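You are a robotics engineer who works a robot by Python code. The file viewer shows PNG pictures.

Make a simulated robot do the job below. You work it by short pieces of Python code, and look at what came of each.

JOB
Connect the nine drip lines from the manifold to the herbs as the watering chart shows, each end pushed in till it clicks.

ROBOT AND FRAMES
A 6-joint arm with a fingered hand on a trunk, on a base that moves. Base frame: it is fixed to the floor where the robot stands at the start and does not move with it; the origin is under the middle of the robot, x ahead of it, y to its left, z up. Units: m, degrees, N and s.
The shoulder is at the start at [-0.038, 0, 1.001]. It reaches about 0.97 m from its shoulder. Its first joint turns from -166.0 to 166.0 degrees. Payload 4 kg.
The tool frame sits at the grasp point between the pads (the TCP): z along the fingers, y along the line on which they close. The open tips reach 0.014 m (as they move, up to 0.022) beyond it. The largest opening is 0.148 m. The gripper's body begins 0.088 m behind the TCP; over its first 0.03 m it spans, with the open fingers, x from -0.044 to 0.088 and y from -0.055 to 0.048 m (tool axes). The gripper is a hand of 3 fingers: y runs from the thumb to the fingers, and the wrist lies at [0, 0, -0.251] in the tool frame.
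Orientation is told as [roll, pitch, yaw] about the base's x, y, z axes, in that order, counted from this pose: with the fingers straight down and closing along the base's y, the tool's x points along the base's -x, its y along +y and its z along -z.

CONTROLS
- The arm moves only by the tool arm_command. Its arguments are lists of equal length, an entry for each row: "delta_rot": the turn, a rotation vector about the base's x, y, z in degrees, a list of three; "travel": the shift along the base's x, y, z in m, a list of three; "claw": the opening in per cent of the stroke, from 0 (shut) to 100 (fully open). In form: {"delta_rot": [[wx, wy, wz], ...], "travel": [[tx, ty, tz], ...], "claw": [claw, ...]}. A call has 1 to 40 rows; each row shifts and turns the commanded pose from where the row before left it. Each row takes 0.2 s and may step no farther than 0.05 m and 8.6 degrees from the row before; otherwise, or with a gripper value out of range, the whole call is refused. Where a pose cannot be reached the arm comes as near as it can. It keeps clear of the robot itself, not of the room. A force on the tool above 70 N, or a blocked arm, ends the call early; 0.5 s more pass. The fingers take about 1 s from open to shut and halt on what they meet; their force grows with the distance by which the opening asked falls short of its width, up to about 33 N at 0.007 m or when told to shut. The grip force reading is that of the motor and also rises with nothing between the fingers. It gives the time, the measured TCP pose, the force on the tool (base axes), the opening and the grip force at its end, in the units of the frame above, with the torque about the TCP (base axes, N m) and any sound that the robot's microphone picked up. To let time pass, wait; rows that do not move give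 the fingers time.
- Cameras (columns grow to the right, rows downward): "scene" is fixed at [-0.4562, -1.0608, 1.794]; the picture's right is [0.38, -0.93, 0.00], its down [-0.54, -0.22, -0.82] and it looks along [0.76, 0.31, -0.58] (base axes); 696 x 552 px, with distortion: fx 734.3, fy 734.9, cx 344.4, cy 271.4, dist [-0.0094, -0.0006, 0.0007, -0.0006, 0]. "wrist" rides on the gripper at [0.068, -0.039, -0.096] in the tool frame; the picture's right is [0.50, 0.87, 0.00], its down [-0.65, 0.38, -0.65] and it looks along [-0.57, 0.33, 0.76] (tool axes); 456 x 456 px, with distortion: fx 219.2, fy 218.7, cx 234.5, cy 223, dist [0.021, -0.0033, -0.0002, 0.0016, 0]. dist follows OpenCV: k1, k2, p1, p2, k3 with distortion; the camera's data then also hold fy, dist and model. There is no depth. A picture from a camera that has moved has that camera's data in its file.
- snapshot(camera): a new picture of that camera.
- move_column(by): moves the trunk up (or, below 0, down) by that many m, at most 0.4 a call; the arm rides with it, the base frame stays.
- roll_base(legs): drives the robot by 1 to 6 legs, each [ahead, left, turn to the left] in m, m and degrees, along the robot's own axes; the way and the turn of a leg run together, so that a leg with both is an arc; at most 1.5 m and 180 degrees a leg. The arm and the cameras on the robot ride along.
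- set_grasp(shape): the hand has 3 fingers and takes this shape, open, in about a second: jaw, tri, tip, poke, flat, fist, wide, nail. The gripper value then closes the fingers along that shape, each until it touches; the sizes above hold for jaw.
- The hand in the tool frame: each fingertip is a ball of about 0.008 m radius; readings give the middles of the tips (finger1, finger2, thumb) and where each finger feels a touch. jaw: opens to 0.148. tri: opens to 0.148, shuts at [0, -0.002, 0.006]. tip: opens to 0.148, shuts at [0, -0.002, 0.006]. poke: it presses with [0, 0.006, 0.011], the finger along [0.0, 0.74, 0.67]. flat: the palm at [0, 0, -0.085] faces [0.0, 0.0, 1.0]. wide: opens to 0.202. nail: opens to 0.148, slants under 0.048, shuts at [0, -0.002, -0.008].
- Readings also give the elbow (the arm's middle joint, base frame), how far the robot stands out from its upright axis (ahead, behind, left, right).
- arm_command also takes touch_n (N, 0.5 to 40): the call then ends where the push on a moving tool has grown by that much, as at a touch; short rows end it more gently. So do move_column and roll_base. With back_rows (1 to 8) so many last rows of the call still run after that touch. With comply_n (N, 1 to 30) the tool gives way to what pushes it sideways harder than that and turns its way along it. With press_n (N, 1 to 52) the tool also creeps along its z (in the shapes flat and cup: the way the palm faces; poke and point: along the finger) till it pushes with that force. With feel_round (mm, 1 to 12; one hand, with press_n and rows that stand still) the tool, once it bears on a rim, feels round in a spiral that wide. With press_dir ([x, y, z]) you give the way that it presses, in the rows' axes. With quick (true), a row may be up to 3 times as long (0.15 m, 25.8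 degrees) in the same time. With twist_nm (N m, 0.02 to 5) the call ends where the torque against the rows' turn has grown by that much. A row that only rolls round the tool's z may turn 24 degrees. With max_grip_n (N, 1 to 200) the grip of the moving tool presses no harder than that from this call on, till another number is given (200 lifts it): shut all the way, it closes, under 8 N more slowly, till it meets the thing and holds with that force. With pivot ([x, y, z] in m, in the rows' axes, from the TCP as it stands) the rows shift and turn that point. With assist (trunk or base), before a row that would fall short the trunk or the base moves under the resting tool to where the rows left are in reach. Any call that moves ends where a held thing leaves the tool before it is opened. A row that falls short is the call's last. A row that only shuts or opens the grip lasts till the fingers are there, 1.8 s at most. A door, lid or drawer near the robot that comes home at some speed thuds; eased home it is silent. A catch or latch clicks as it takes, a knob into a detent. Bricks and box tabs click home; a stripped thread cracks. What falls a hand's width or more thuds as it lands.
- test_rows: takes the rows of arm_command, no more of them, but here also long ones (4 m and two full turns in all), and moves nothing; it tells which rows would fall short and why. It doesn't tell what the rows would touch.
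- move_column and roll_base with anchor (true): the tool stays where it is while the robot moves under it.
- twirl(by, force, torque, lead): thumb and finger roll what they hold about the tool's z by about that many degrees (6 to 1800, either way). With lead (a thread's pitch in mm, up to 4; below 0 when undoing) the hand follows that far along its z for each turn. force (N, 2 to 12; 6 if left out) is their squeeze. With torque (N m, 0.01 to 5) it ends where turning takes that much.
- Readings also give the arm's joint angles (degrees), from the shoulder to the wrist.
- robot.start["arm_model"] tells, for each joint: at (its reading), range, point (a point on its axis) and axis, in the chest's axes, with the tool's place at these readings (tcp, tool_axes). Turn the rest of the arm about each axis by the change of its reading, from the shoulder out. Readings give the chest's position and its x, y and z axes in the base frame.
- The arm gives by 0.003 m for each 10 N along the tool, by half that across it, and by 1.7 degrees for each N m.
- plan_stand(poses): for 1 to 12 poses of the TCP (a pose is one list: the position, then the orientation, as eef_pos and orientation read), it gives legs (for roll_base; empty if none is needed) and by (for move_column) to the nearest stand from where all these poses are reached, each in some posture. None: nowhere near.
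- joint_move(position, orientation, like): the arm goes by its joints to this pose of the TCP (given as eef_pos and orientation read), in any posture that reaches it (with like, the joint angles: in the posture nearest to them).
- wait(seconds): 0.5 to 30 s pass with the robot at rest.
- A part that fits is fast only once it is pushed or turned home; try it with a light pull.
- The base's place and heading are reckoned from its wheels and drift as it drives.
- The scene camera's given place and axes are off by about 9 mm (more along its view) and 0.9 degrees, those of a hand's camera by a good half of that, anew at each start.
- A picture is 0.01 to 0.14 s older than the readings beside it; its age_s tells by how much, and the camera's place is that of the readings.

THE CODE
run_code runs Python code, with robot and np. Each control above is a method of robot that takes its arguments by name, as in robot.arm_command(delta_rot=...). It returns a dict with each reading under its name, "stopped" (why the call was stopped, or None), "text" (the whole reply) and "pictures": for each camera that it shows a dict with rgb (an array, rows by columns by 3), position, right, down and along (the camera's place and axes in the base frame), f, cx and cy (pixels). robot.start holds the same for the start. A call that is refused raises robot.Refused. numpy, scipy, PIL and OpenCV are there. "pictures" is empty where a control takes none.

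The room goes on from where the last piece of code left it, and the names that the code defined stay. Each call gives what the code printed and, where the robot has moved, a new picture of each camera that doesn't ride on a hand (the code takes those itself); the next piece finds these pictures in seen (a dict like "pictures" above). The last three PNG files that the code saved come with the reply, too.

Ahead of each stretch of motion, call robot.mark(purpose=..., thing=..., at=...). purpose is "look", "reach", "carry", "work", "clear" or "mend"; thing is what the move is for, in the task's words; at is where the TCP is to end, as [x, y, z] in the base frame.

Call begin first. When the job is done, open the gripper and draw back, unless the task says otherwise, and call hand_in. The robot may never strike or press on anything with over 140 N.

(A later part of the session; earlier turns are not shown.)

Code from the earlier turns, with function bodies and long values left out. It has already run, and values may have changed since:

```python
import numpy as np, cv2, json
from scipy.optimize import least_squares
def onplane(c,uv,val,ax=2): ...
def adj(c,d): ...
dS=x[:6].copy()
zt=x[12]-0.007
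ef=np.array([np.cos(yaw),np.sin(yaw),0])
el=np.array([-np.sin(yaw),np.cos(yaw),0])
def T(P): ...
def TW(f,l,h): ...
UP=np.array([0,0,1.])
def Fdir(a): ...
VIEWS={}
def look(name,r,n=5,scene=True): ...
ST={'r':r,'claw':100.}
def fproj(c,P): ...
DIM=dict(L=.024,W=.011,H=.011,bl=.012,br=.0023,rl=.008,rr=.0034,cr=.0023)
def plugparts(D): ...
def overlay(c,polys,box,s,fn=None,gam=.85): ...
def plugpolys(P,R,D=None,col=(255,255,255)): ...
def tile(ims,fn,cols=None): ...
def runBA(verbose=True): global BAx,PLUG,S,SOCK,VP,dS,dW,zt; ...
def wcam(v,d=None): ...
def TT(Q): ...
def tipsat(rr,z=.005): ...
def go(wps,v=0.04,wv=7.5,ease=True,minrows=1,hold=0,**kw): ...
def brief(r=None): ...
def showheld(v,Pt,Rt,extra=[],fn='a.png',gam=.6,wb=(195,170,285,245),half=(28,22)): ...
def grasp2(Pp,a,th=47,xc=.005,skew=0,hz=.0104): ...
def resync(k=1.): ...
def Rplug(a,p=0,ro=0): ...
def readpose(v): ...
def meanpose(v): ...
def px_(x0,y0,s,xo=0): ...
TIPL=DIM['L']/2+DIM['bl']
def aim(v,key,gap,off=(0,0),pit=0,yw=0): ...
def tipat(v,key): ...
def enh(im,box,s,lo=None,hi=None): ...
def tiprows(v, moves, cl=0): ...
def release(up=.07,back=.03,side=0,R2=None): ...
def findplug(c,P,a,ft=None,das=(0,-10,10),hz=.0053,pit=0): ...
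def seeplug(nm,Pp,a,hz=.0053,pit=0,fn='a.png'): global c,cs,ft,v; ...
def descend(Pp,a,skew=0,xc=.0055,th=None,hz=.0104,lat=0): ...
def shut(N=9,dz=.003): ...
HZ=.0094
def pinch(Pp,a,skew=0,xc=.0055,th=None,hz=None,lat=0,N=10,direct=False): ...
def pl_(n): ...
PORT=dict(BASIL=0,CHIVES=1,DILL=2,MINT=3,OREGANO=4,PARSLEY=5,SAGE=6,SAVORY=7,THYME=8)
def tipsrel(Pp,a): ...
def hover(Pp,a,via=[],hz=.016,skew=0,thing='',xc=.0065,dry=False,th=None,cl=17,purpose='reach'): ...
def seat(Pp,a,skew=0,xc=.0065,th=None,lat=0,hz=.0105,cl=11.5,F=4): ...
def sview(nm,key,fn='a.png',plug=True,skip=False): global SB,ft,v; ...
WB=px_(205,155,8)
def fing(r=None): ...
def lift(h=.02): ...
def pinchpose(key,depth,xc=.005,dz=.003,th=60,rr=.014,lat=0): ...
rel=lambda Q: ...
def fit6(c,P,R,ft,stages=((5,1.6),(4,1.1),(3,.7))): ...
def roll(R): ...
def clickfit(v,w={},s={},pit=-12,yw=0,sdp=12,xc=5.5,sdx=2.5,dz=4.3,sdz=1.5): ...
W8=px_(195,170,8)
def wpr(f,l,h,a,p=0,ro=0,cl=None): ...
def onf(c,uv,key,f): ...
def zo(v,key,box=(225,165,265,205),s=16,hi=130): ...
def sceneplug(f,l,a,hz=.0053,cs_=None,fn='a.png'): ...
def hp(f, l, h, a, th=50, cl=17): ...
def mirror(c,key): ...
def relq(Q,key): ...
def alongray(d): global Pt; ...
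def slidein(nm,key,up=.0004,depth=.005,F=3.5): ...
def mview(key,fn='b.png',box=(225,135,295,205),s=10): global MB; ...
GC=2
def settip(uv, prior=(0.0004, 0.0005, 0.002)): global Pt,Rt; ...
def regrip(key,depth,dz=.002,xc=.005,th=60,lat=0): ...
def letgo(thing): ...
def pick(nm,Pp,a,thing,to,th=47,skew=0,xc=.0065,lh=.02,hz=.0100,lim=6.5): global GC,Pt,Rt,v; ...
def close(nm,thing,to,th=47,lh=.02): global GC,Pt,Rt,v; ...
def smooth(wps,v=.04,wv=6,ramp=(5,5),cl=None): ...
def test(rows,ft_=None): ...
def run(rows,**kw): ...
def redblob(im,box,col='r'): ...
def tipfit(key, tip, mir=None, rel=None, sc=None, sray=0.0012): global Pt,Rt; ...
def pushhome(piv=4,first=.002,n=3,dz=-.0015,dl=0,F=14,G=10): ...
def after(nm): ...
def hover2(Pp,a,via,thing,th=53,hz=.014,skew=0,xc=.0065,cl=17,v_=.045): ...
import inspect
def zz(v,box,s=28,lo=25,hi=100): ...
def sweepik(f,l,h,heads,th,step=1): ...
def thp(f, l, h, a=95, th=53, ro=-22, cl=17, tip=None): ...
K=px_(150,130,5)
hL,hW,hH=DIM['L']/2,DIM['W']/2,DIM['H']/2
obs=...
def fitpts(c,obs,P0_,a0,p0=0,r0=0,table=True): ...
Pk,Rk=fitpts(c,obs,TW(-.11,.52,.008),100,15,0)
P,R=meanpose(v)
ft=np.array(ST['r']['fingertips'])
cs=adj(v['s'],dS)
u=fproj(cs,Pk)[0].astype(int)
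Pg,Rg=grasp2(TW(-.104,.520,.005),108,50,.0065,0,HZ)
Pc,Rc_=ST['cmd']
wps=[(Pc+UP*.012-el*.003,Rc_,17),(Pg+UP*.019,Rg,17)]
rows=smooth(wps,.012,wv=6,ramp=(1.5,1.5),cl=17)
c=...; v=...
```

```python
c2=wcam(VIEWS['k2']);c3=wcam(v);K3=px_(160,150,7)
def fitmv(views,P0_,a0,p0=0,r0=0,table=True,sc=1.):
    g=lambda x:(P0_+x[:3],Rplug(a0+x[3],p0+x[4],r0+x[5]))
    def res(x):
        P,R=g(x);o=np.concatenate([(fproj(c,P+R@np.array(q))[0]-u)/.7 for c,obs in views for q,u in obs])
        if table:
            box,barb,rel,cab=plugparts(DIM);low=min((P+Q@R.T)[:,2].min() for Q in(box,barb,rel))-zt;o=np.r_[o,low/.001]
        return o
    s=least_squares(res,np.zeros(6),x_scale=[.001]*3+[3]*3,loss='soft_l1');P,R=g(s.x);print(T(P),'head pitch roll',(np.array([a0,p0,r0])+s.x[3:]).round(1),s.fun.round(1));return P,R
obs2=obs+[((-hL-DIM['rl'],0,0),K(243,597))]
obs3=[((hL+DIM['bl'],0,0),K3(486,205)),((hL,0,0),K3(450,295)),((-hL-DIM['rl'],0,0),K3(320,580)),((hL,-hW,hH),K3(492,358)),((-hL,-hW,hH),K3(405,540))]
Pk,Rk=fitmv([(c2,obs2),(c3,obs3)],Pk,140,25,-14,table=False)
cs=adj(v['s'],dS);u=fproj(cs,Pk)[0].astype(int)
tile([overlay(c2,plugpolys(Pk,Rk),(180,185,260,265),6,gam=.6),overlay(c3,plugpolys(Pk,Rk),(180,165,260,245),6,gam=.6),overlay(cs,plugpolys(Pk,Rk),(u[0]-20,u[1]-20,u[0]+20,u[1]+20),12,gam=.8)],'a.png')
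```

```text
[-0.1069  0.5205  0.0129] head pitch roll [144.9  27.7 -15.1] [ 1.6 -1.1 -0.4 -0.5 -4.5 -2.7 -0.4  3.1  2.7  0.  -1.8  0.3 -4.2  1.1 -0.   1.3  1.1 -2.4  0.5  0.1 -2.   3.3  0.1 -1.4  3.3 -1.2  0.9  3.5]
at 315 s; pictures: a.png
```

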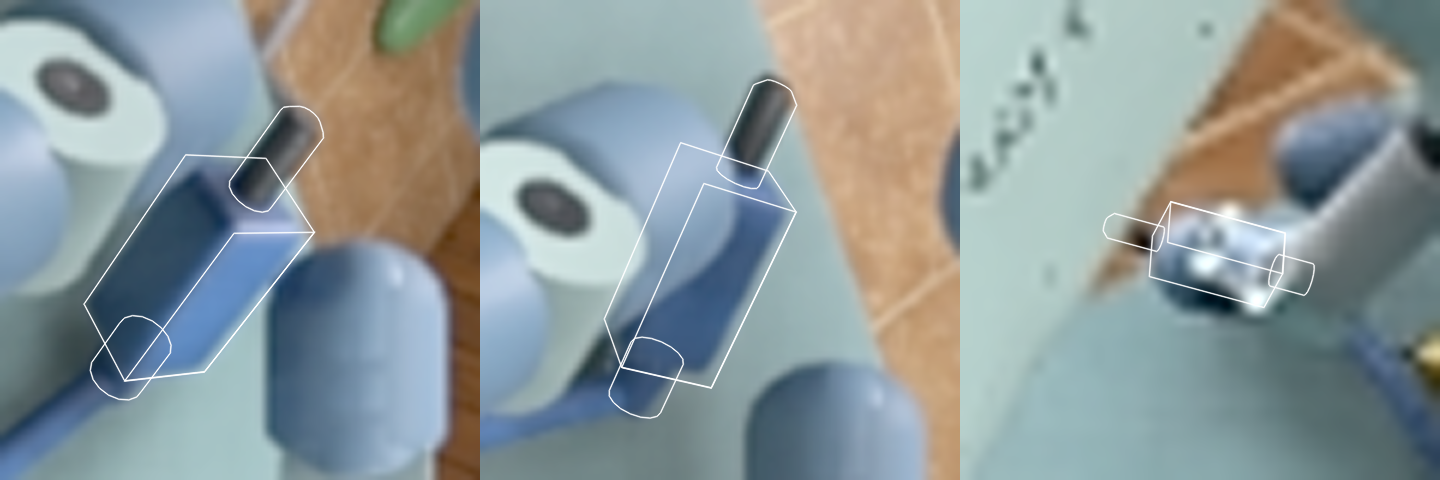

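```python
Pk,Rk=fitmv([(c2,obs2),(c3,obs3)],Pk,140,25,-14,table=True)
Q=Pk+Rk[:,0]*(.009-hL);print('pinch',T(Q))
for th in(42,48):
    print(th);sweepik(*T(Q)[:2],.0104,np.arange(108,133,4),th)
```

```text
[-0.1068  0.5206  0.0127] head pitch roll [145.1  27.9 -14.4] [ 1.4 -1.  -0.6 -0.5 -4.7 -2.6 -0.4  3.3  2.6 -0.1 -2.   0.1 -4.1  1.  -0.1  0.9  1.  -2.7  0.4  0.4 -2.   3.4  0.1 -1.5  3.4 -1.1  1.   3.4  1.1]
pinch [-0.1048  0.5192  0.0115]
42
    108 [-33, 72, 0, 55, -128, -51, 130] 0.0 {'table': (np.float64(0.5), 'f22')}
    112 [-33, 74, 0, 50, -131, -55, 130] 0.0 {'table': (np.float64(0.5), 'f22')}
    116 [-32, 76, 0, 44, -134, -60, 131] 0.0 {'table': (np.float64(0.5), 'f22')}
    120 [-32, 80, 0, 37, -136, -66, 132] 0.0 {'plants': (np.float64(20.5), 'wrist'), 'table': (np.float64(0.5), 'f22')}
    124 [-32, 85, 0, 26, -139, -72, 133] 0.0 {'planter': (np.float64(23.3), 'wrist'), 'plants': (np.float64(11.9), 'wrist'), 'table': (np.float64(0.5), 'f22')}
    128 [-32, 91, 0, 12, -141, -80, 135] 0.014 {'planter': (np.float64(16.8), 'wrist'), 'plants': (np.float64(4.9), 'wrist'), 'table': (np.float64(0.5), 'f22')}
    132 [-33, 91, 0, 12, -141, -82, 133] 0.0406 {'planter': (np.float64(11.8), 'wrist'), 'plants': (np.float64(-0.0), 'wrist'), 'table': (np.float64(0.5), 'f22')}
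48
    108 [-31, 73, 0, 55, -121, -54, 123] 0.0 {'table': (np.float64(0.5), 'f22')}
    112 [-31, 75, 0, 49, -124, -58, 125] 0.0 {'table': (np.float64(0.5), 'f22')}
    116 [-31, 78, 0, 43, -128, -63, 126] 0.0 {'planter': (np.float64(22.3), 'wrist'), 'plants': (np.float64(21.6), 'wrist'), 'table': (np.float64(0.5), 'f22')}
    120 [-31, 82, 0, 34, -131, -69, 128] 0.0 {'planter': (np.float64(12.4), 'wrist'), 'plants': (np.float64(10.3), 'wrist'), 'table': (np.float64(0.5), 'f22')}
    124 [-31, 90, 0, 17, -134, -78, 133] 0.0 {'planter': (np.float64(3.3), 'wrist'), 'plants': (np.float64(-0.5), 'wrist'), 'table': (np.float64(0.5), 'f22')}
    128 [-31, 92, 0, 12, -135, -81, 132] 0.0282 {'planter': (np.float64(-4.7), 'wrist'), 'plants': (np.float64(-10.5), 'wrist'), 'table': (np.float64(0.5), 'f22')}
    132 [-31, 92, 0, 12, -136, -83, 130] 0.0577 {'planter': (np.float64(-11.5), 'wrist'), 'plants': (np.float64(-18.1), 'wrist'), 'table': (np.float64(0.5), 'f22')}
at 315 s; pictures: none, as the robot has not moved
```

```python
resync();ft=np.array(ST['r']['fingertips']);P,R=ST['cmd'];tp=ft[2]
Re=Pk-Rk[:,0]*(hL+.007);print(T(Re),'thumb now',T(P+R@tp))
def cp(a,p,ro,off=0):
    Rp=Rplug(a,p,ro);E=Re.copy();E[2]+=(1-p/28)*.0012
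    return E+Rp@np.array([.026,.0108+off,.0105+off])
pts_=[cp(145,28,-14,.003),cp(145,28,-14),cp(123,14,-7),cp(100,0,0)]
for q in pts_: print(T(q))
wps=[(q-R@tp,R,17) for q in pts_]
rows=smooth(wps,.006,wv=5,ramp=(1.5,1.5),cl=17)
if test(rows,ft):
    robot.mark(purpose='mend',thing='press the kinked free end of blue drip line 2 flat',at=list(wps[-1][0]));run(rows)
    v=look('k4',ST['r'],n=5);c=wcam(v);overlay(c,plugpolys(Re+UP*.0012+Fdir(100)*(hL+.007),Rplug(100)),(160,150,300,280),7,'a.png',gam=.7)
```

```text
[-0.0932  0.5111  0.004 ] thumb now [-0.1211  0.5103  0.0284]
[-0.1178  0.508   0.0248]
[-0.1166  0.5116  0.0228]
[-0.1158  0.5239  0.0197]
[-0.1084  0.5349  0.0157]
rows 8 min [ -31.   71.    0.   46. -122.  -57.  121.] max [ -30.   77.    0.   58. -119.  -55.  128.] step 2.6 {'table': (6.1, 'f22', 8)}
every row is in reach
t 316.9 T [-0.0921  0.5408  0.026 ] err mm [-0.  -0.4 -1.3] F(f,l,z) [-0.6  0.6 -0.7] open 0.0241 grip 0.1 stop None
   fingertips: [[0.0173, 0.0108, 0.0063], [-0.0183, 0.0096, 0.0054], [0.0, -0.0197, 0.0069]] | joint angles: [-31.3, 77.0, 0.0, 46.0, -121.5, -56.9, 127.3]
   r [20.4 20.7 19.7] z [6.3 5.4 6.9] AB 34.6 heights [37.6 13.7 14.4]
at 317 s; pictures: scene, a.png
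```

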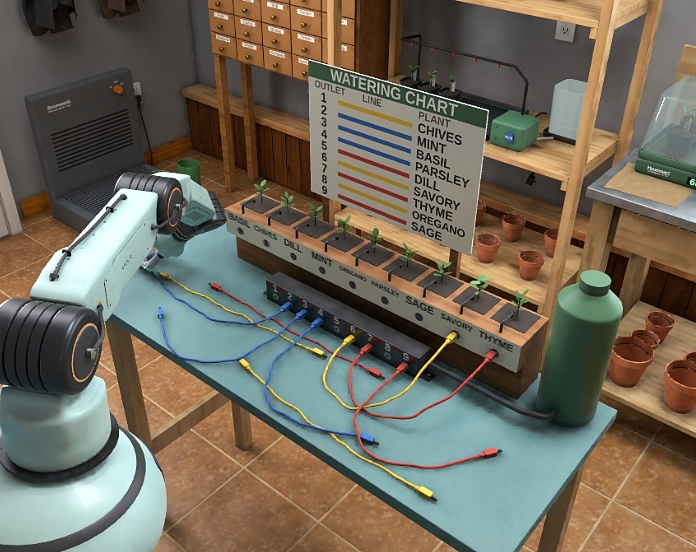

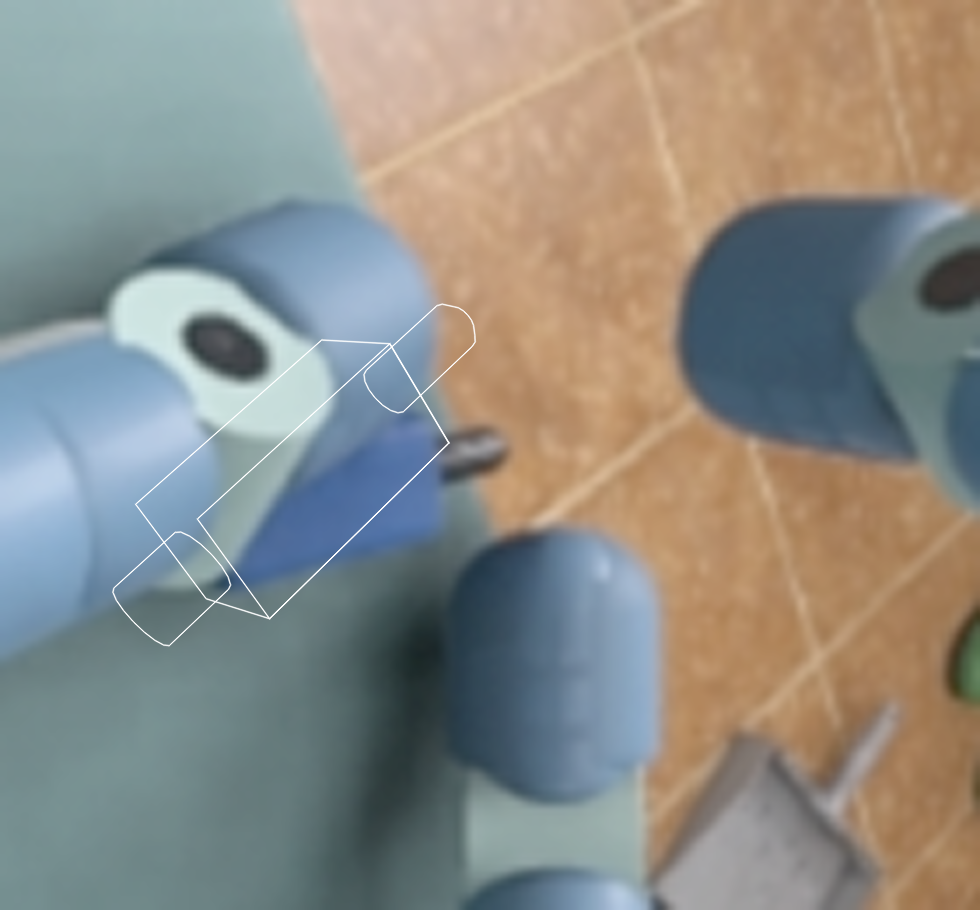

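```python
c=wcam(v);K3=px_(160,150,7);tipw=onplane(c,K3(505,448),zt+.0053) if True else None
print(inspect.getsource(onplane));print(T(tipw))
Pp,a=seeplug('k4',tipw-Fdir(70)*TIPL,70)
```

```text
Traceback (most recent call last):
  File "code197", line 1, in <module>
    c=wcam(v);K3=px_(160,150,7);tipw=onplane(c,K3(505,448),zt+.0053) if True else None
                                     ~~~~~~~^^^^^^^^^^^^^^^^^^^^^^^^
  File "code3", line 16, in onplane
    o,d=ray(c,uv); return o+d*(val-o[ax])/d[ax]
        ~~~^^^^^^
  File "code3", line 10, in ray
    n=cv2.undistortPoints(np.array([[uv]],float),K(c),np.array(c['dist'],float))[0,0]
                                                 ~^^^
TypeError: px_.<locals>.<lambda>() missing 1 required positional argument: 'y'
at 317 s; pictures: none, as the robot has not moved
```

```python
def K(c): return np.array([[c['f'],0,c['cx']],[0,c.get('fy',c['f']),c['cy']],[0,0,1.]])
import types,dis
used={}
def gl(code):
    o={i.argval for i in dis.get_instructions(code) if i.opname=='LOAD_GLOBAL'}
    for k in code.co_consts:
        if isinstance(k,types.CodeType): o|=gl(k)
    return o
for nme,fn in list(globals().items()):
    if isinstance(fn,types.FunctionType) and fn.__code__.co_filename.startswith('code'):
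        for g_ in gl(fn.__code__):
            if g_ in globals() and not isinstance(globals()[g_],(types.FunctionType,types.ModuleType,type)): used.setdefault(g_,[]).append(nme)
print({k:(x[:3]) for k,x in used.items()})
c=wcam(v);tipw=onplane(c,K3(505,448),zt+.0053);print(T(tipw),fproj(c,tipw),K3(505,448))
Pp,a=seeplug('k4',tipw-Fdir(70)*TIPL,70)
```

```text
{'R0': ['Rtool', 'ori'], 'plug': ['resid'], 'tips': ['resid'], 'S0': ['resid', 'runBA'], 'W0': ['resid'], 'tipS': ['resid'], 'pl': ['resid'], 'mf': ['resid'], 'ef': ['T', 'onface', 'TW'], 'el': ['T', 'TW', 'topview'], 'M5': ['T', 'onface', 'TW'], 'zt': ['T', 'TW', 'topview'], 'pts': ['fk'], 'q0': ['fk'], 'axs': ['fk'], 'TA': ['fk'], 'tcp0': ['fk'], 'idx': ['ik'], 'UP': ['Rgrip', 'plan', 'fitview'], 'yaw': ['chestat', 'runBA', 'setframe'], 'robot': ['avg', 'cmd', 'wait'], 'VIEWS': ['look', 'runBA', 'ringobs'], 'ST': ['pose', 'plan', 'cmd'], 'LOG': ['cmd'], 'CIR': ['plugparts'], 'ndtr': ['plugcov', 'ringcov'], 'dW': ['wcam', 'fitview', 'ringpx'], 'DIM': ['plugpolys', 'fitview', 'grasppose'], 'CT': ['fitview', 'ringpx', 'campose'], 'RING': ['fitring', 'ringobs', 'sview'], 'BAMODE': ['meanpose'], 'OBS': ['runBA'], 'ends': ['runBA'], 'SCALE_SD': ['runBA'], 'ftopen': ['runBA'], 'HW': ['runBA'], 'dS': ['runBA', 'fitheld', 'showheld'], 'U': ['runBA', 'tipsat', 'heldnom'], 'HS': ['runBA'], 'N': ['runBA'], 'S': ['runBA'], 'AB': ['grasppose'], 'c': ['res', 'seeplug'], 'L': ['res'], 'H': ['res'], 'W_': ['res'], 'cs': ['res', 'seeplug'], 'F219': ['plugframe'], 'TH19': ['plugframe'], 'AB19': ['grasp2', 'held', 'hp'], 'v': ['resync', 'held', 'sview'], 'ft': ['held', 'check', 'seeplug'], 'Pt': ['toolfor', 'tipat', 'sview'], 'Rt': ['toolfor', 'aim', 'tipat'], 'CH': ['check', 'test', 'sweepik'], 'SOCK': ['ml', 'ringobs', 'locate'],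 'USED': ['ringobs'], 'TIPL': ['aim', 'tipat', 'tiprows'], 'Z3': ['release', 'shut', 'pinch'], 'HZ': ['hover', 'pinch', 'hover2'], 'THG': ['hover', 'descend', 'pinch'], 'GC': ['lift', 'close', 'slidein'], 'Pp': ['rel'], 'a': ['rel'], 'TIPC': ['mview', 'settip', 'tipfit'], 'RELE': ['tipfit'], 'key': ['after', 'zz'], 'Re': ['cp']}
[-0.0867  0.5515  0.0053] [[231.7143 213.5714]] (231.71428571428572, 213.57142857142856)
plug [-0.0946  0.5291  0.0053] head 71.3 e 9.2 shift [-0.1 -0.9  0. ]
at 317 s; pictures: a.png
```

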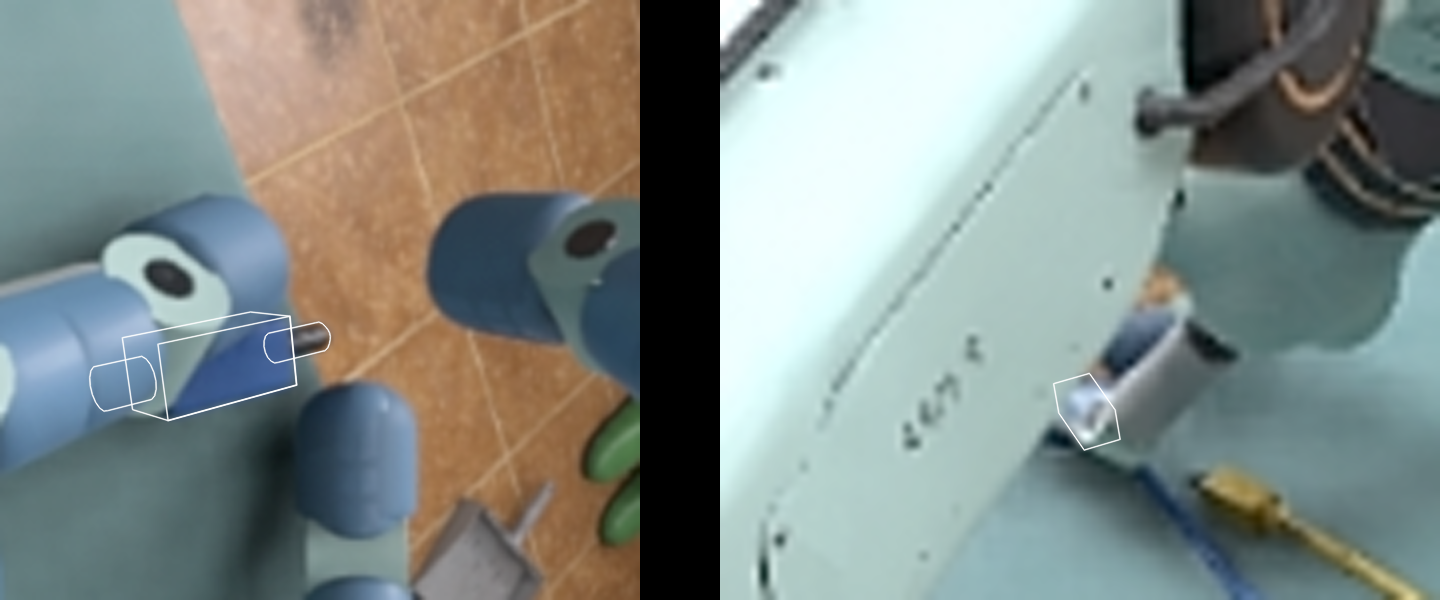

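```python
resync();Pg,Rg=grasp2(Pp,a,52,.0065,0,HZ);Pc,Rc_=ST['cmd']
wps=[(Pc+UP*.009-el*.003,Rc_,17),(Pg+UP*.014,Rg,17)]
rows=smooth(wps,.012,wv=7.5,ramp=(1.5,1.5),cl=17)
if test(rows,tipsat(.021)):
    robot.mark(purpose='reach',thing='free end of blue drip line 2',at=list(Pg));run(rows)
    Pp,a=seeplug('k5',Pp,a);tipsrel(Pp,a)
```

```text
rows 7 min [ -36.   61.    0.   47. -121.  -57.   91.] max [-31.  76.   0.  86. -60. -30. 127.] step 15.4 {'table': (11.5, 'f22', 1)}
every row is in reach
t 318.7 T [-0.0949  0.5253  0.0359] err mm [0.7 0.2 1.8] F(f,l,z) [ 0.7 -0.6  0.2] open 0.0241 grip 0.0 stop None
   fingertips: [[0.0173, 0.0108, 0.0063], [-0.0183, 0.0096, 0.0054], [-0.0002, -0.0202, 0.0067]] | joint angles: [-35.9, 61.0, 0.0, 86.0, -59.8, -30.1, 90.3]
   r [20.4 20.7 20.2] z [6.3 5.4 6.7] AB 34.9 heights [48.1 23.5 24. ]
plug [-0.0928  0.5292  0.0053] head 72.3 e 10.3 shift [1.8 0.  0. ]
tips rel plug [[12.3, -0.5, 42.1], [-8.0, -16.5, 17.6], [-5.8, 18.3, 18.0]]
at 319 s; pictures: scene, a.png
```

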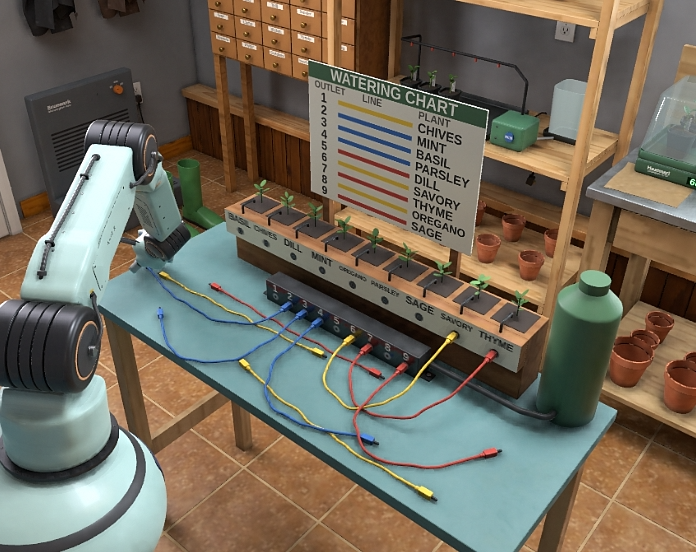

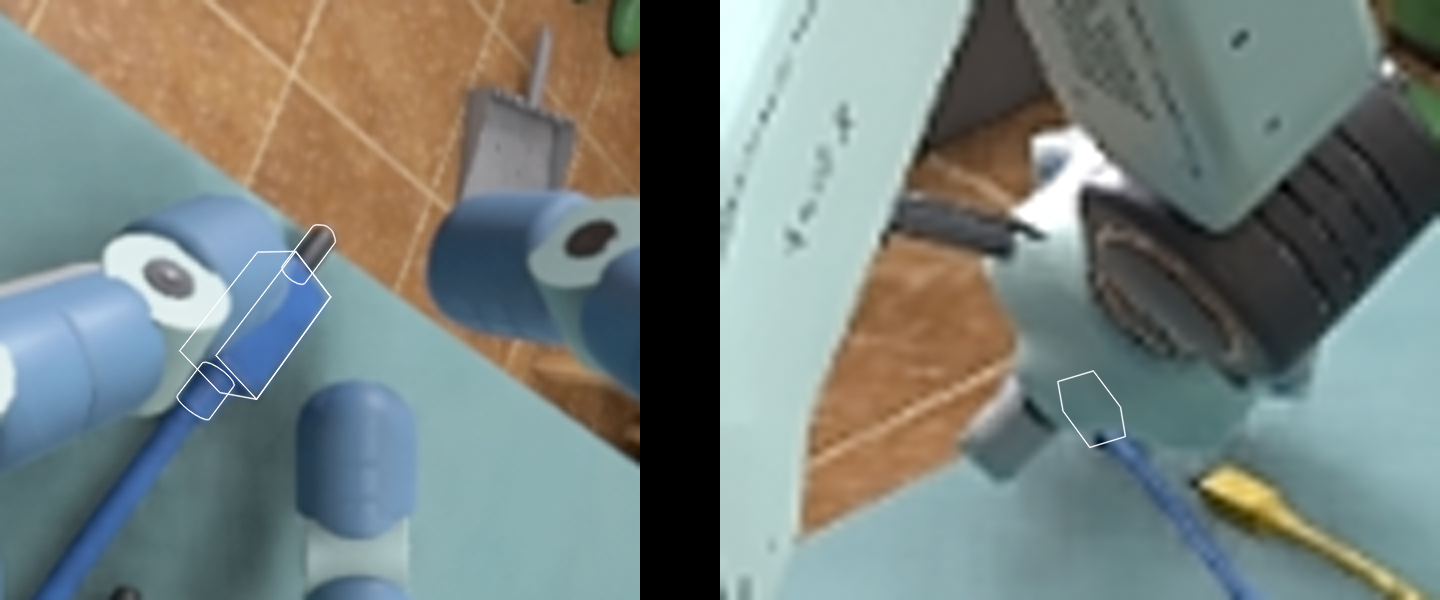

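```python
key=('p',PORT['MINT']);print(key,T(SOCK[key]))
pick('k6',Pp,a,'free end of blue drip line 2 to MINT',key,th=52)
```

```text
('p', 3) [0.0517 0.0845 0.1075]
t 321.0 T [-0.0935  0.5246  0.0203] err mm [0. 0. 0.] F(f,l,z) [ 0.1 -0.4  3.5] open 0.0184 grip 0.0 stop None
   fingertips: [[0.0137, 0.0092, 0.0055], [-0.0141, 0.0081, 0.0056], [-0.0002, -0.0156, 0.0052]] | touch: [-, [-0.0223, 0.0076, 0.011], [-0.0049, -0.0185, 0.0144]] | joint angles: [-35.6, 63.1, 0.0, 84.3, -60.2, -30.8, 89.9]
   r [16.5 16.3 15.6] z [5.5 5.6 5.2] AB 27.5 heights [29.9 10.2 11.1]
tips rel plug [[9.3, -1.6, 24.3], [-5.8, -14.1, 4.6], [-5.8, 13.3, 5.5]]
t 322.1 T [-0.0948  0.5245  0.0191] err mm [-1.2  0.3  1. ] F(f,l,z) [-1.1  0.3  2.5] open 0.0108 grip 4.7 stop None
   fingertips: [[0.0052, 0.0028, 0.002], [-0.0107, 0.0077, 0.0061], [0.0, -0.0131, 0.0046]] | touch: [-, [-0.0073, 0.0035, 0.0063], [-0.0034, -0.0095, 0.0092]] | joint angles: [-35.6, 63.3, 0.0, 84.2, -60.1, -30.8, 89.9]
   r [ 5.9 13.2 13.1] z [2.  6.1 4.6] AB 23.4 heights [22.6 10.9 11.3]
t 323.3 T [-0.0948  0.5249  0.0359] err mm [-1.1  0.6 -2.2] F(f,l,z) [-0.5 -0.5  0. ] open 0.0102 grip 2.9 stop None
   fingertips: [[0.0071, 0.0034, 0.004], [-0.0122, 0.008, 0.0065], [-0.0011, -0.0127, 0.0058]] | touch: [-, [-0.0086, 0.0021, 0.006], [-0.003, -0.0073, 0.0051]] | joint angles: [-35.8, 61.1, 0.0, 85.6, -61.0, -30.1, 91.0]
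   r [ 7.8 14.6 12.7] z [4.  6.5 5.8] AB 23.5 heights [39.6 26.5 26.8]
fit e 10.7 [ 0.0371 -0.0412] in hand [ 5.8 -0.9 -4.4] rpy [-1.4 -3.7 -4.2] tips [  6.    0.9  17.6  -1.8 -12.7   5.3  -4.4  10.6   6.4]
held at [-0.093   0.5289  0.0199] head 67.8 pitch 8.8 roll -1.0
at 323 s; pictures: scene, a.png
```

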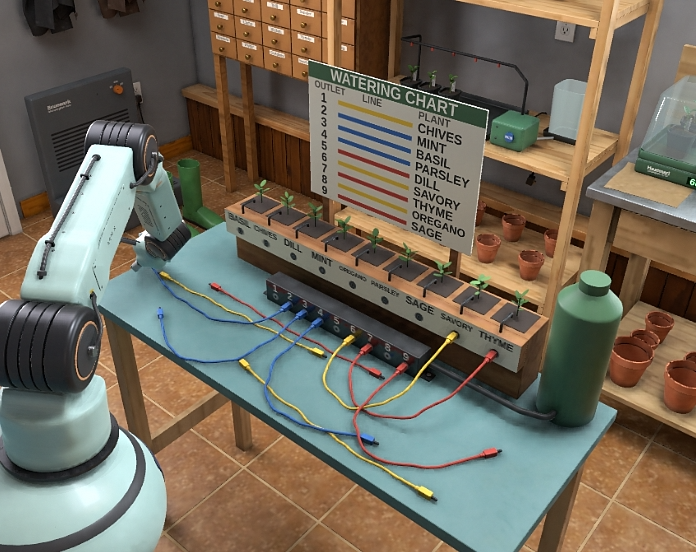

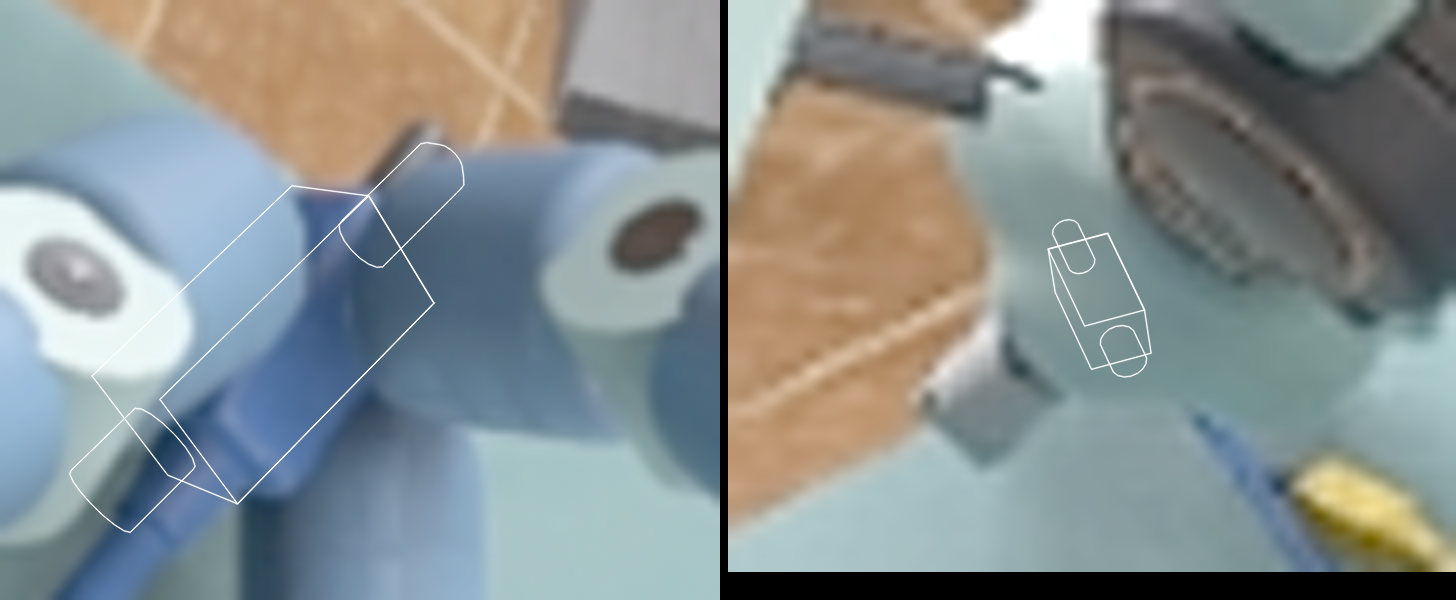

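```python
res_=clickfit(v,w=dict(tip=W8(434,138),rel=W8(143,520),rrt=W8(303,488),rlt=W8(212,410),flt=W8(368,196)),pit=-5,dz=5.2,sdz=.8);print(res_ is None)
if res_ is not None: Pt,Rt=res_[:2]
showheld(v,Pt,Rt)
```

```text
xc,lat,dz,yaw,pitch,roll [ 6.3 -1.   5.1  4.2  0.7 -0.5] res [ 0.3 -0.1 -0.1  0.7  0.5 -0.1 -0.3  0.5  2.1 -0.3 -2.   0.6 -0.5  0.3  0.9 -1.5]
False
held at [-0.0912  0.5304  0.0207] head 76.2 pitch 5.7 roll -0.9
at 323 s; pictures: a.png
```

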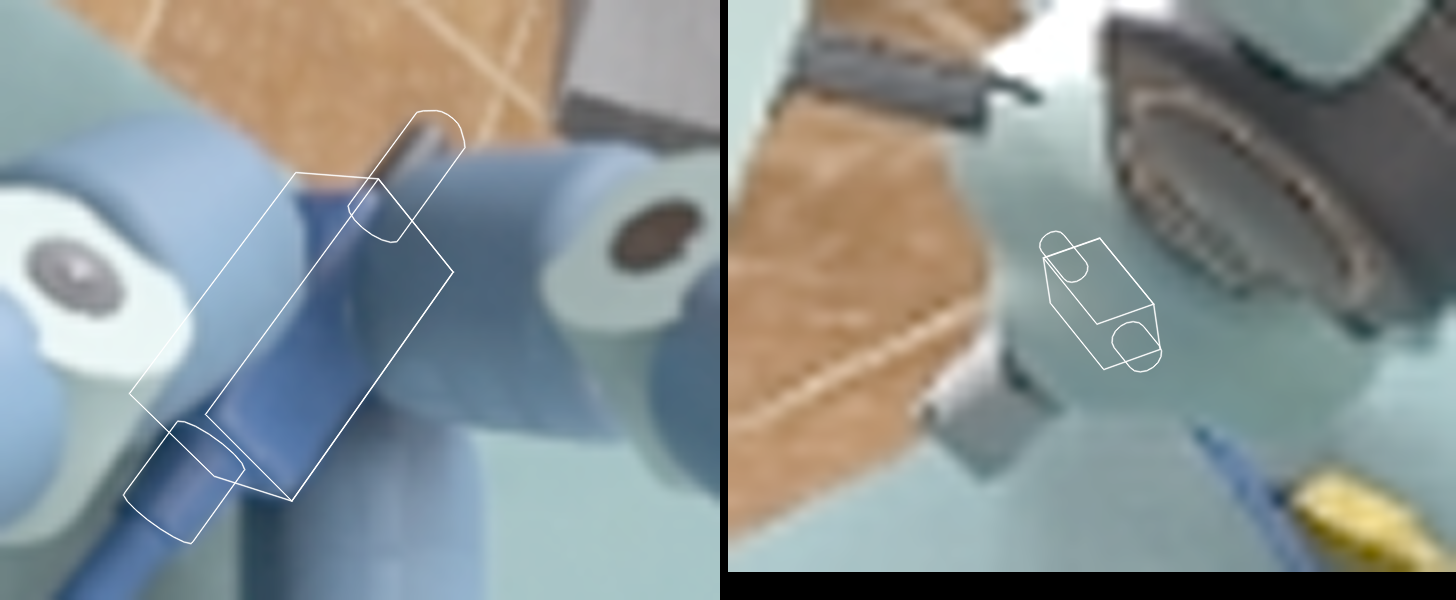

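```python
resync();sf,sl,sh_=T(SOCK[key])
wps=[wpr(-.105,.485,.07,66,5),wpr(-.14,.34,.17,40,8),wpr(-.12,.17,.19,10,8),wpr(-.05,.092,.135,0,4),wpr(sf-.033,sl,sh_+.0005,0,2)]
rows=smooth(wps,.034,wv=6,ramp=(3,5),cl=GC)
if test(rows):
    robot.mark(purpose='carry',thing='free end of blue drip line 2 to MINT',at=list(wps[-1][0]));run(rows,max_grip_n=6)
    sview('k7',key);mview(key)
```

```text
rows 22 min [-36.  20.   0.  87. -59. -43.  50.] max [-12.  60.   0. 142.  27. -29.  90.] step 9.7 {'table': (22.5, 'f22', 1), 'planter': (22.1, 'f12', 22)}
every row is in reach
t 328.2 T [0.0158 0.0873 0.1222] err mm [ 2.8 -0.  -0. ] F(f,l,z) [ 0.  -0.1  0.4] open 0.0099 grip 2.5 stop None
   fingertips: [[0.0071, 0.0034, 0.004], [-0.0121, 0.0074, 0.0059], [0.0005, -0.0145, 0.0058]] | touch: [-, [-0.0084, 0.0029, 0.006], [-0.0029, -0.0083, 0.0065]] | joint angles: [-12.0, 37.8, 0.0, 116.5, 23.7, -29.7, 50.3]
   r [ 7.8 14.2 14.5] z [4.  5.9 5.8] AB 25.3 heights [125.4 112.8 113.7]
located by 2 rings: shift [-0.5 -1.1 -0.1] sd [0.2 0.2 0.3] rot [ 0.04 -0.01 -0.07] res 0.2
tip from socket (f,l,h) mm [-7.6 -0.3  1.3]
at 332 s; pictures: scene, a.png, b.png
```

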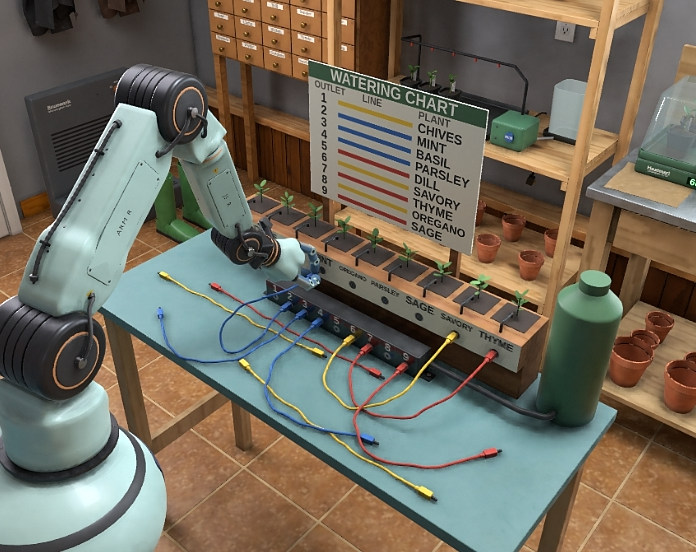

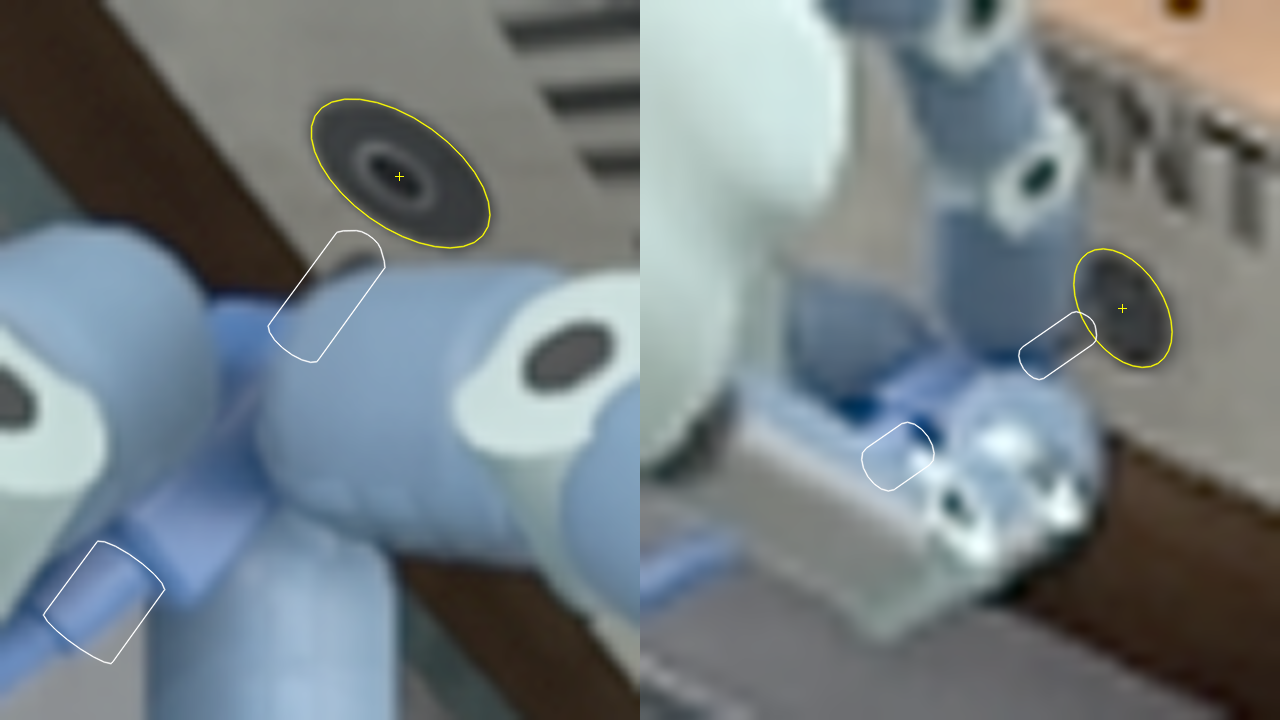

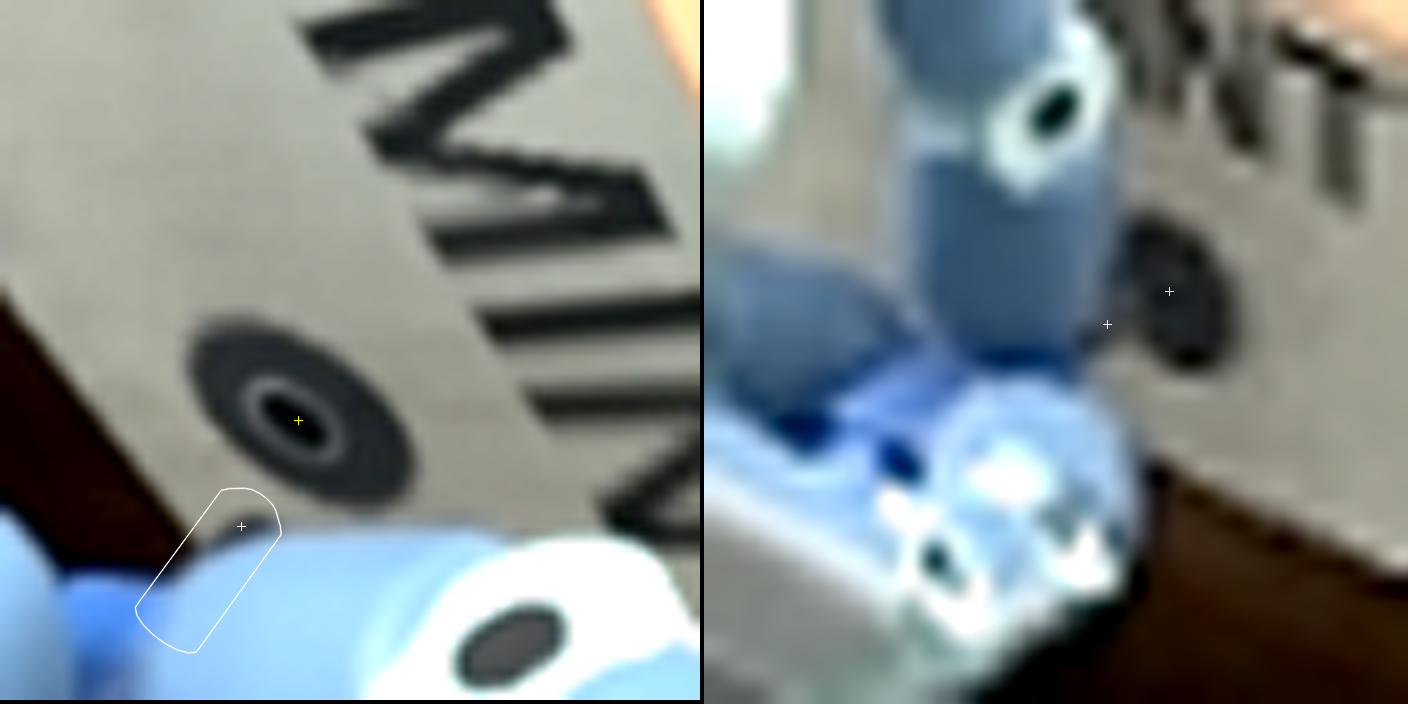

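```python
Pt,Rt=clickfit(v,w=dict(tip=MB(256,548),rel=WB(60,630),rrt=WB(198,604),rlt=WB(128,522)),s=dict(tip=SB(1084,330)),pit=-5,dz=5.,sdz=.8)[:2]
showheld(v,Pt,Rt);tipat(v,key)
```

```text
xc,lat,dz,yaw,pitch,roll [ 6.4 -1.4  4.6 -1.4  0.4 -0.1] res [ 0.4 -0.7 -0.5 -0.2  0.4 -0.  -0.1 -0.3  0.5 -0.6 -0.1  0.9 -0.5 -0.5 -0.2  0.3]
held at [0.021  0.0847 0.1088] head -5.4 pitch 1.8 roll 0.6
tip from socket (f,l,h) mm [-8. -2.  2.]
at 332 s; pictures: a.png
```

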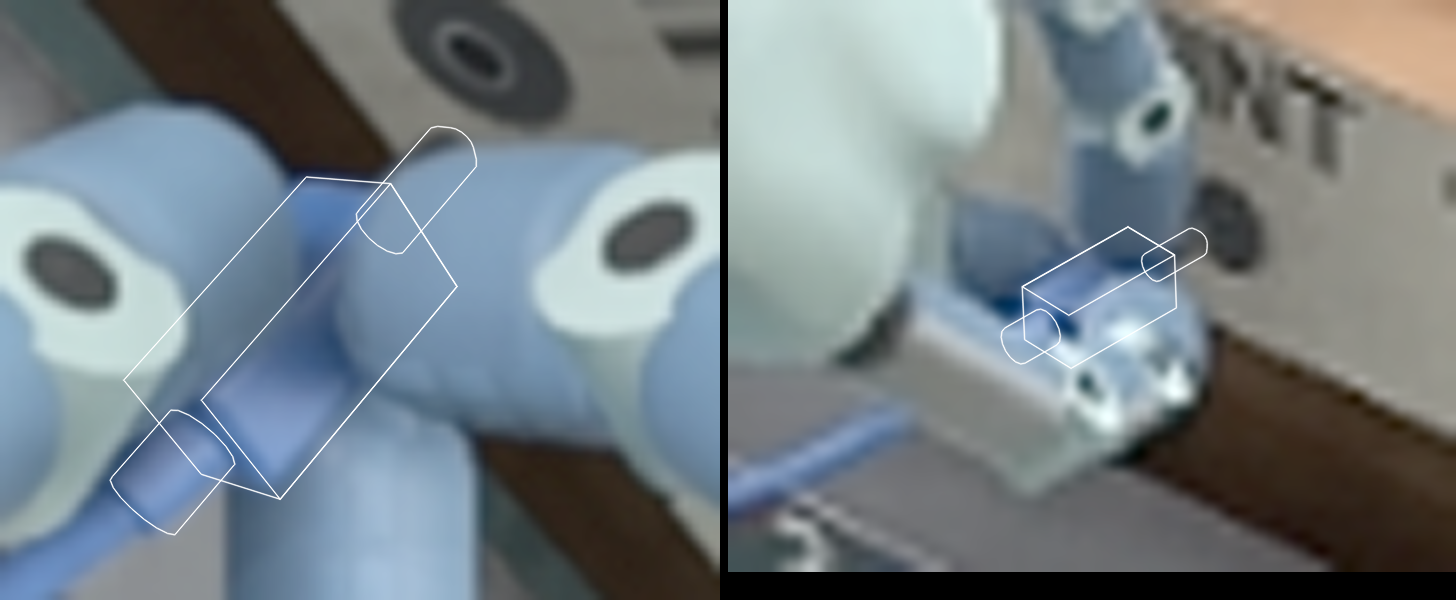

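```python
settip(MB(254,553));alongray(.0004)
w=aim(v,key,.0028,pit=2)
r=go([(w[0],w[1],GC)],v=.004,wv=3,max_grip_n=7);brief();fing()
sview('k8',key);tile([zo(v,key,box=(232,168,272,208),s=18,hi=150)],'b.png')
```

```text
tip moved [-0.2 -0.3 -0.2]
t 333.5 T [0.0184 0.0865 0.1224] err mm [0.5 0.3 1.9] F(f,l,z) [-0.8 -0.5 -0.6] open 0.0099 grip 2.9 stop None
   fingertips: [[0.0071, 0.0034, 0.004], [-0.0121, 0.0074, 0.0059], [0.0, -0.0132, 0.006]] | touch: [-, [-0.0085, 0.0022, 0.0056], [-0.0026, -0.0075, 0.0056]] | joint angles: [-9.2, 37.8, 0.0, 116.9, 9.7, -29.4, 57.0]
   r [ 7.8 14.2 13.2] z [4.  5.9 6. ] AB 23.9 heights [125.7 113.  113.9]
located by 2 rings: shift [-0.3 -2.1  0.2] sd [0.2 0.2 0.3] rot [ 0.01 -0.   -0.06] res 0.1
tip from socket (f,l,h) mm [-5.3 -1.1  1.9]
at 334 s; pictures: scene, a.png, b.png
```

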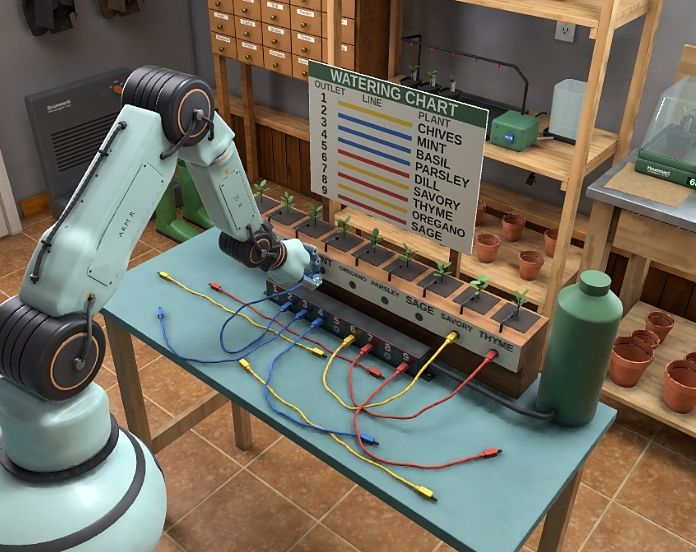

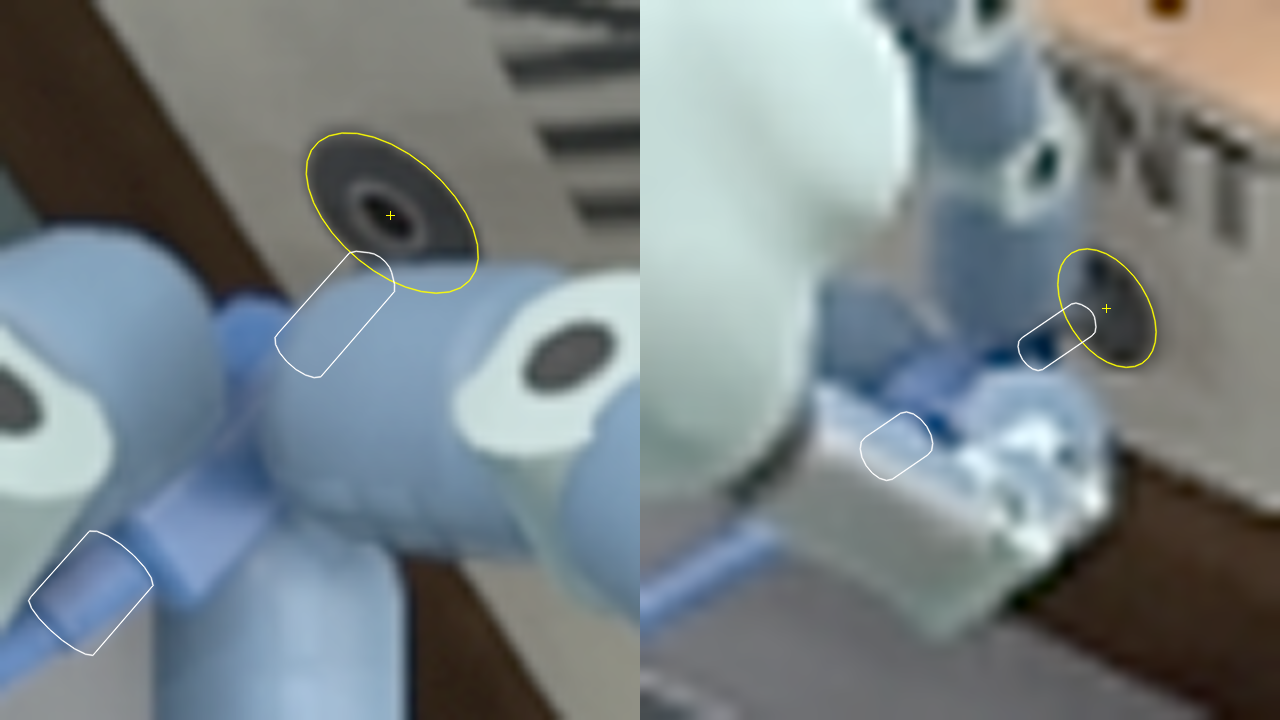

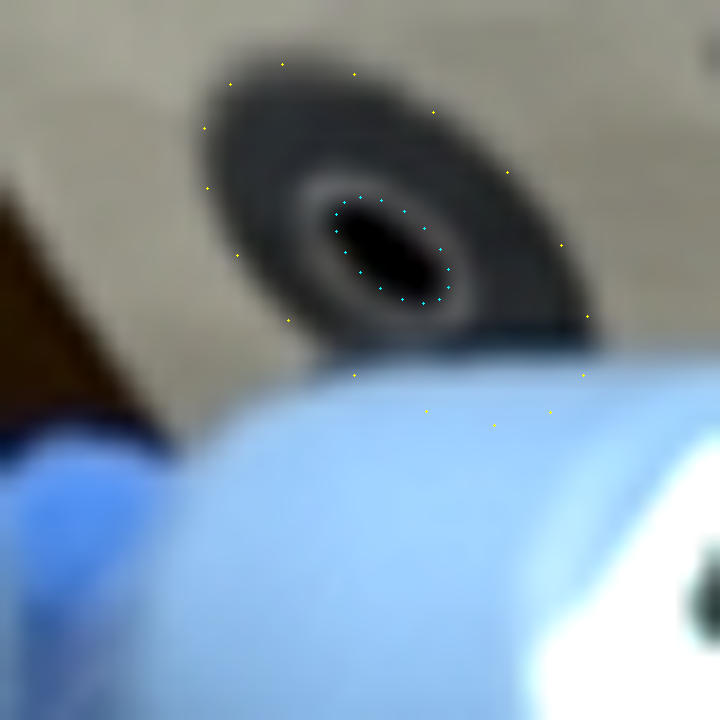

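```python
box=(203,182,257,244);ims=[enh(VIEWS[n_]['w']['rgb'],box,13,lo=20,hi=200) for n_ in('k7','k8')]
for im in ims:
    for x in range(0,im.shape[1],65):
        for y in range(0,im.shape[0],65): cv2.circle(im,(x,y),1,(255,255,0),-1)
tile(ims,'a.png')
ims=[]
for n_ in('k7','k8'):
    cs=adj(VIEWS[n_]['s'],dS);u=fproj(cs,SOCK[key])[0].astype(int);ims.append(enh(cs['rgb'],(u[0]-18,u[1]-8,u[0]+8,u[1]+14),26,lo=20,hi=200))
tile(ims,'b.png');print(fproj(cs,SOCK[key])[0]-u)
for n_,d in(('l',el),('h',UP),('f',ef)): print(n_,(fproj(cs,SOCK[key]+d*.001)[0]-fproj(cs,SOCK[key])[0]).round(2),(fproj(wcam(v),SOCK[key]+d*.001)[0]-fproj(wcam(v),SOCK[key])[0]).round(2))
```

```text
[0.678  0.7664]
l [-0.35 -0.17] [-0.67 -1.14]
h [-0.   -0.39] [ 1.03 -0.03]
f [ 0.31 -0.2 ] [ 0.8  -0.95]
at 334 s; pictures: a.png, b.png
```

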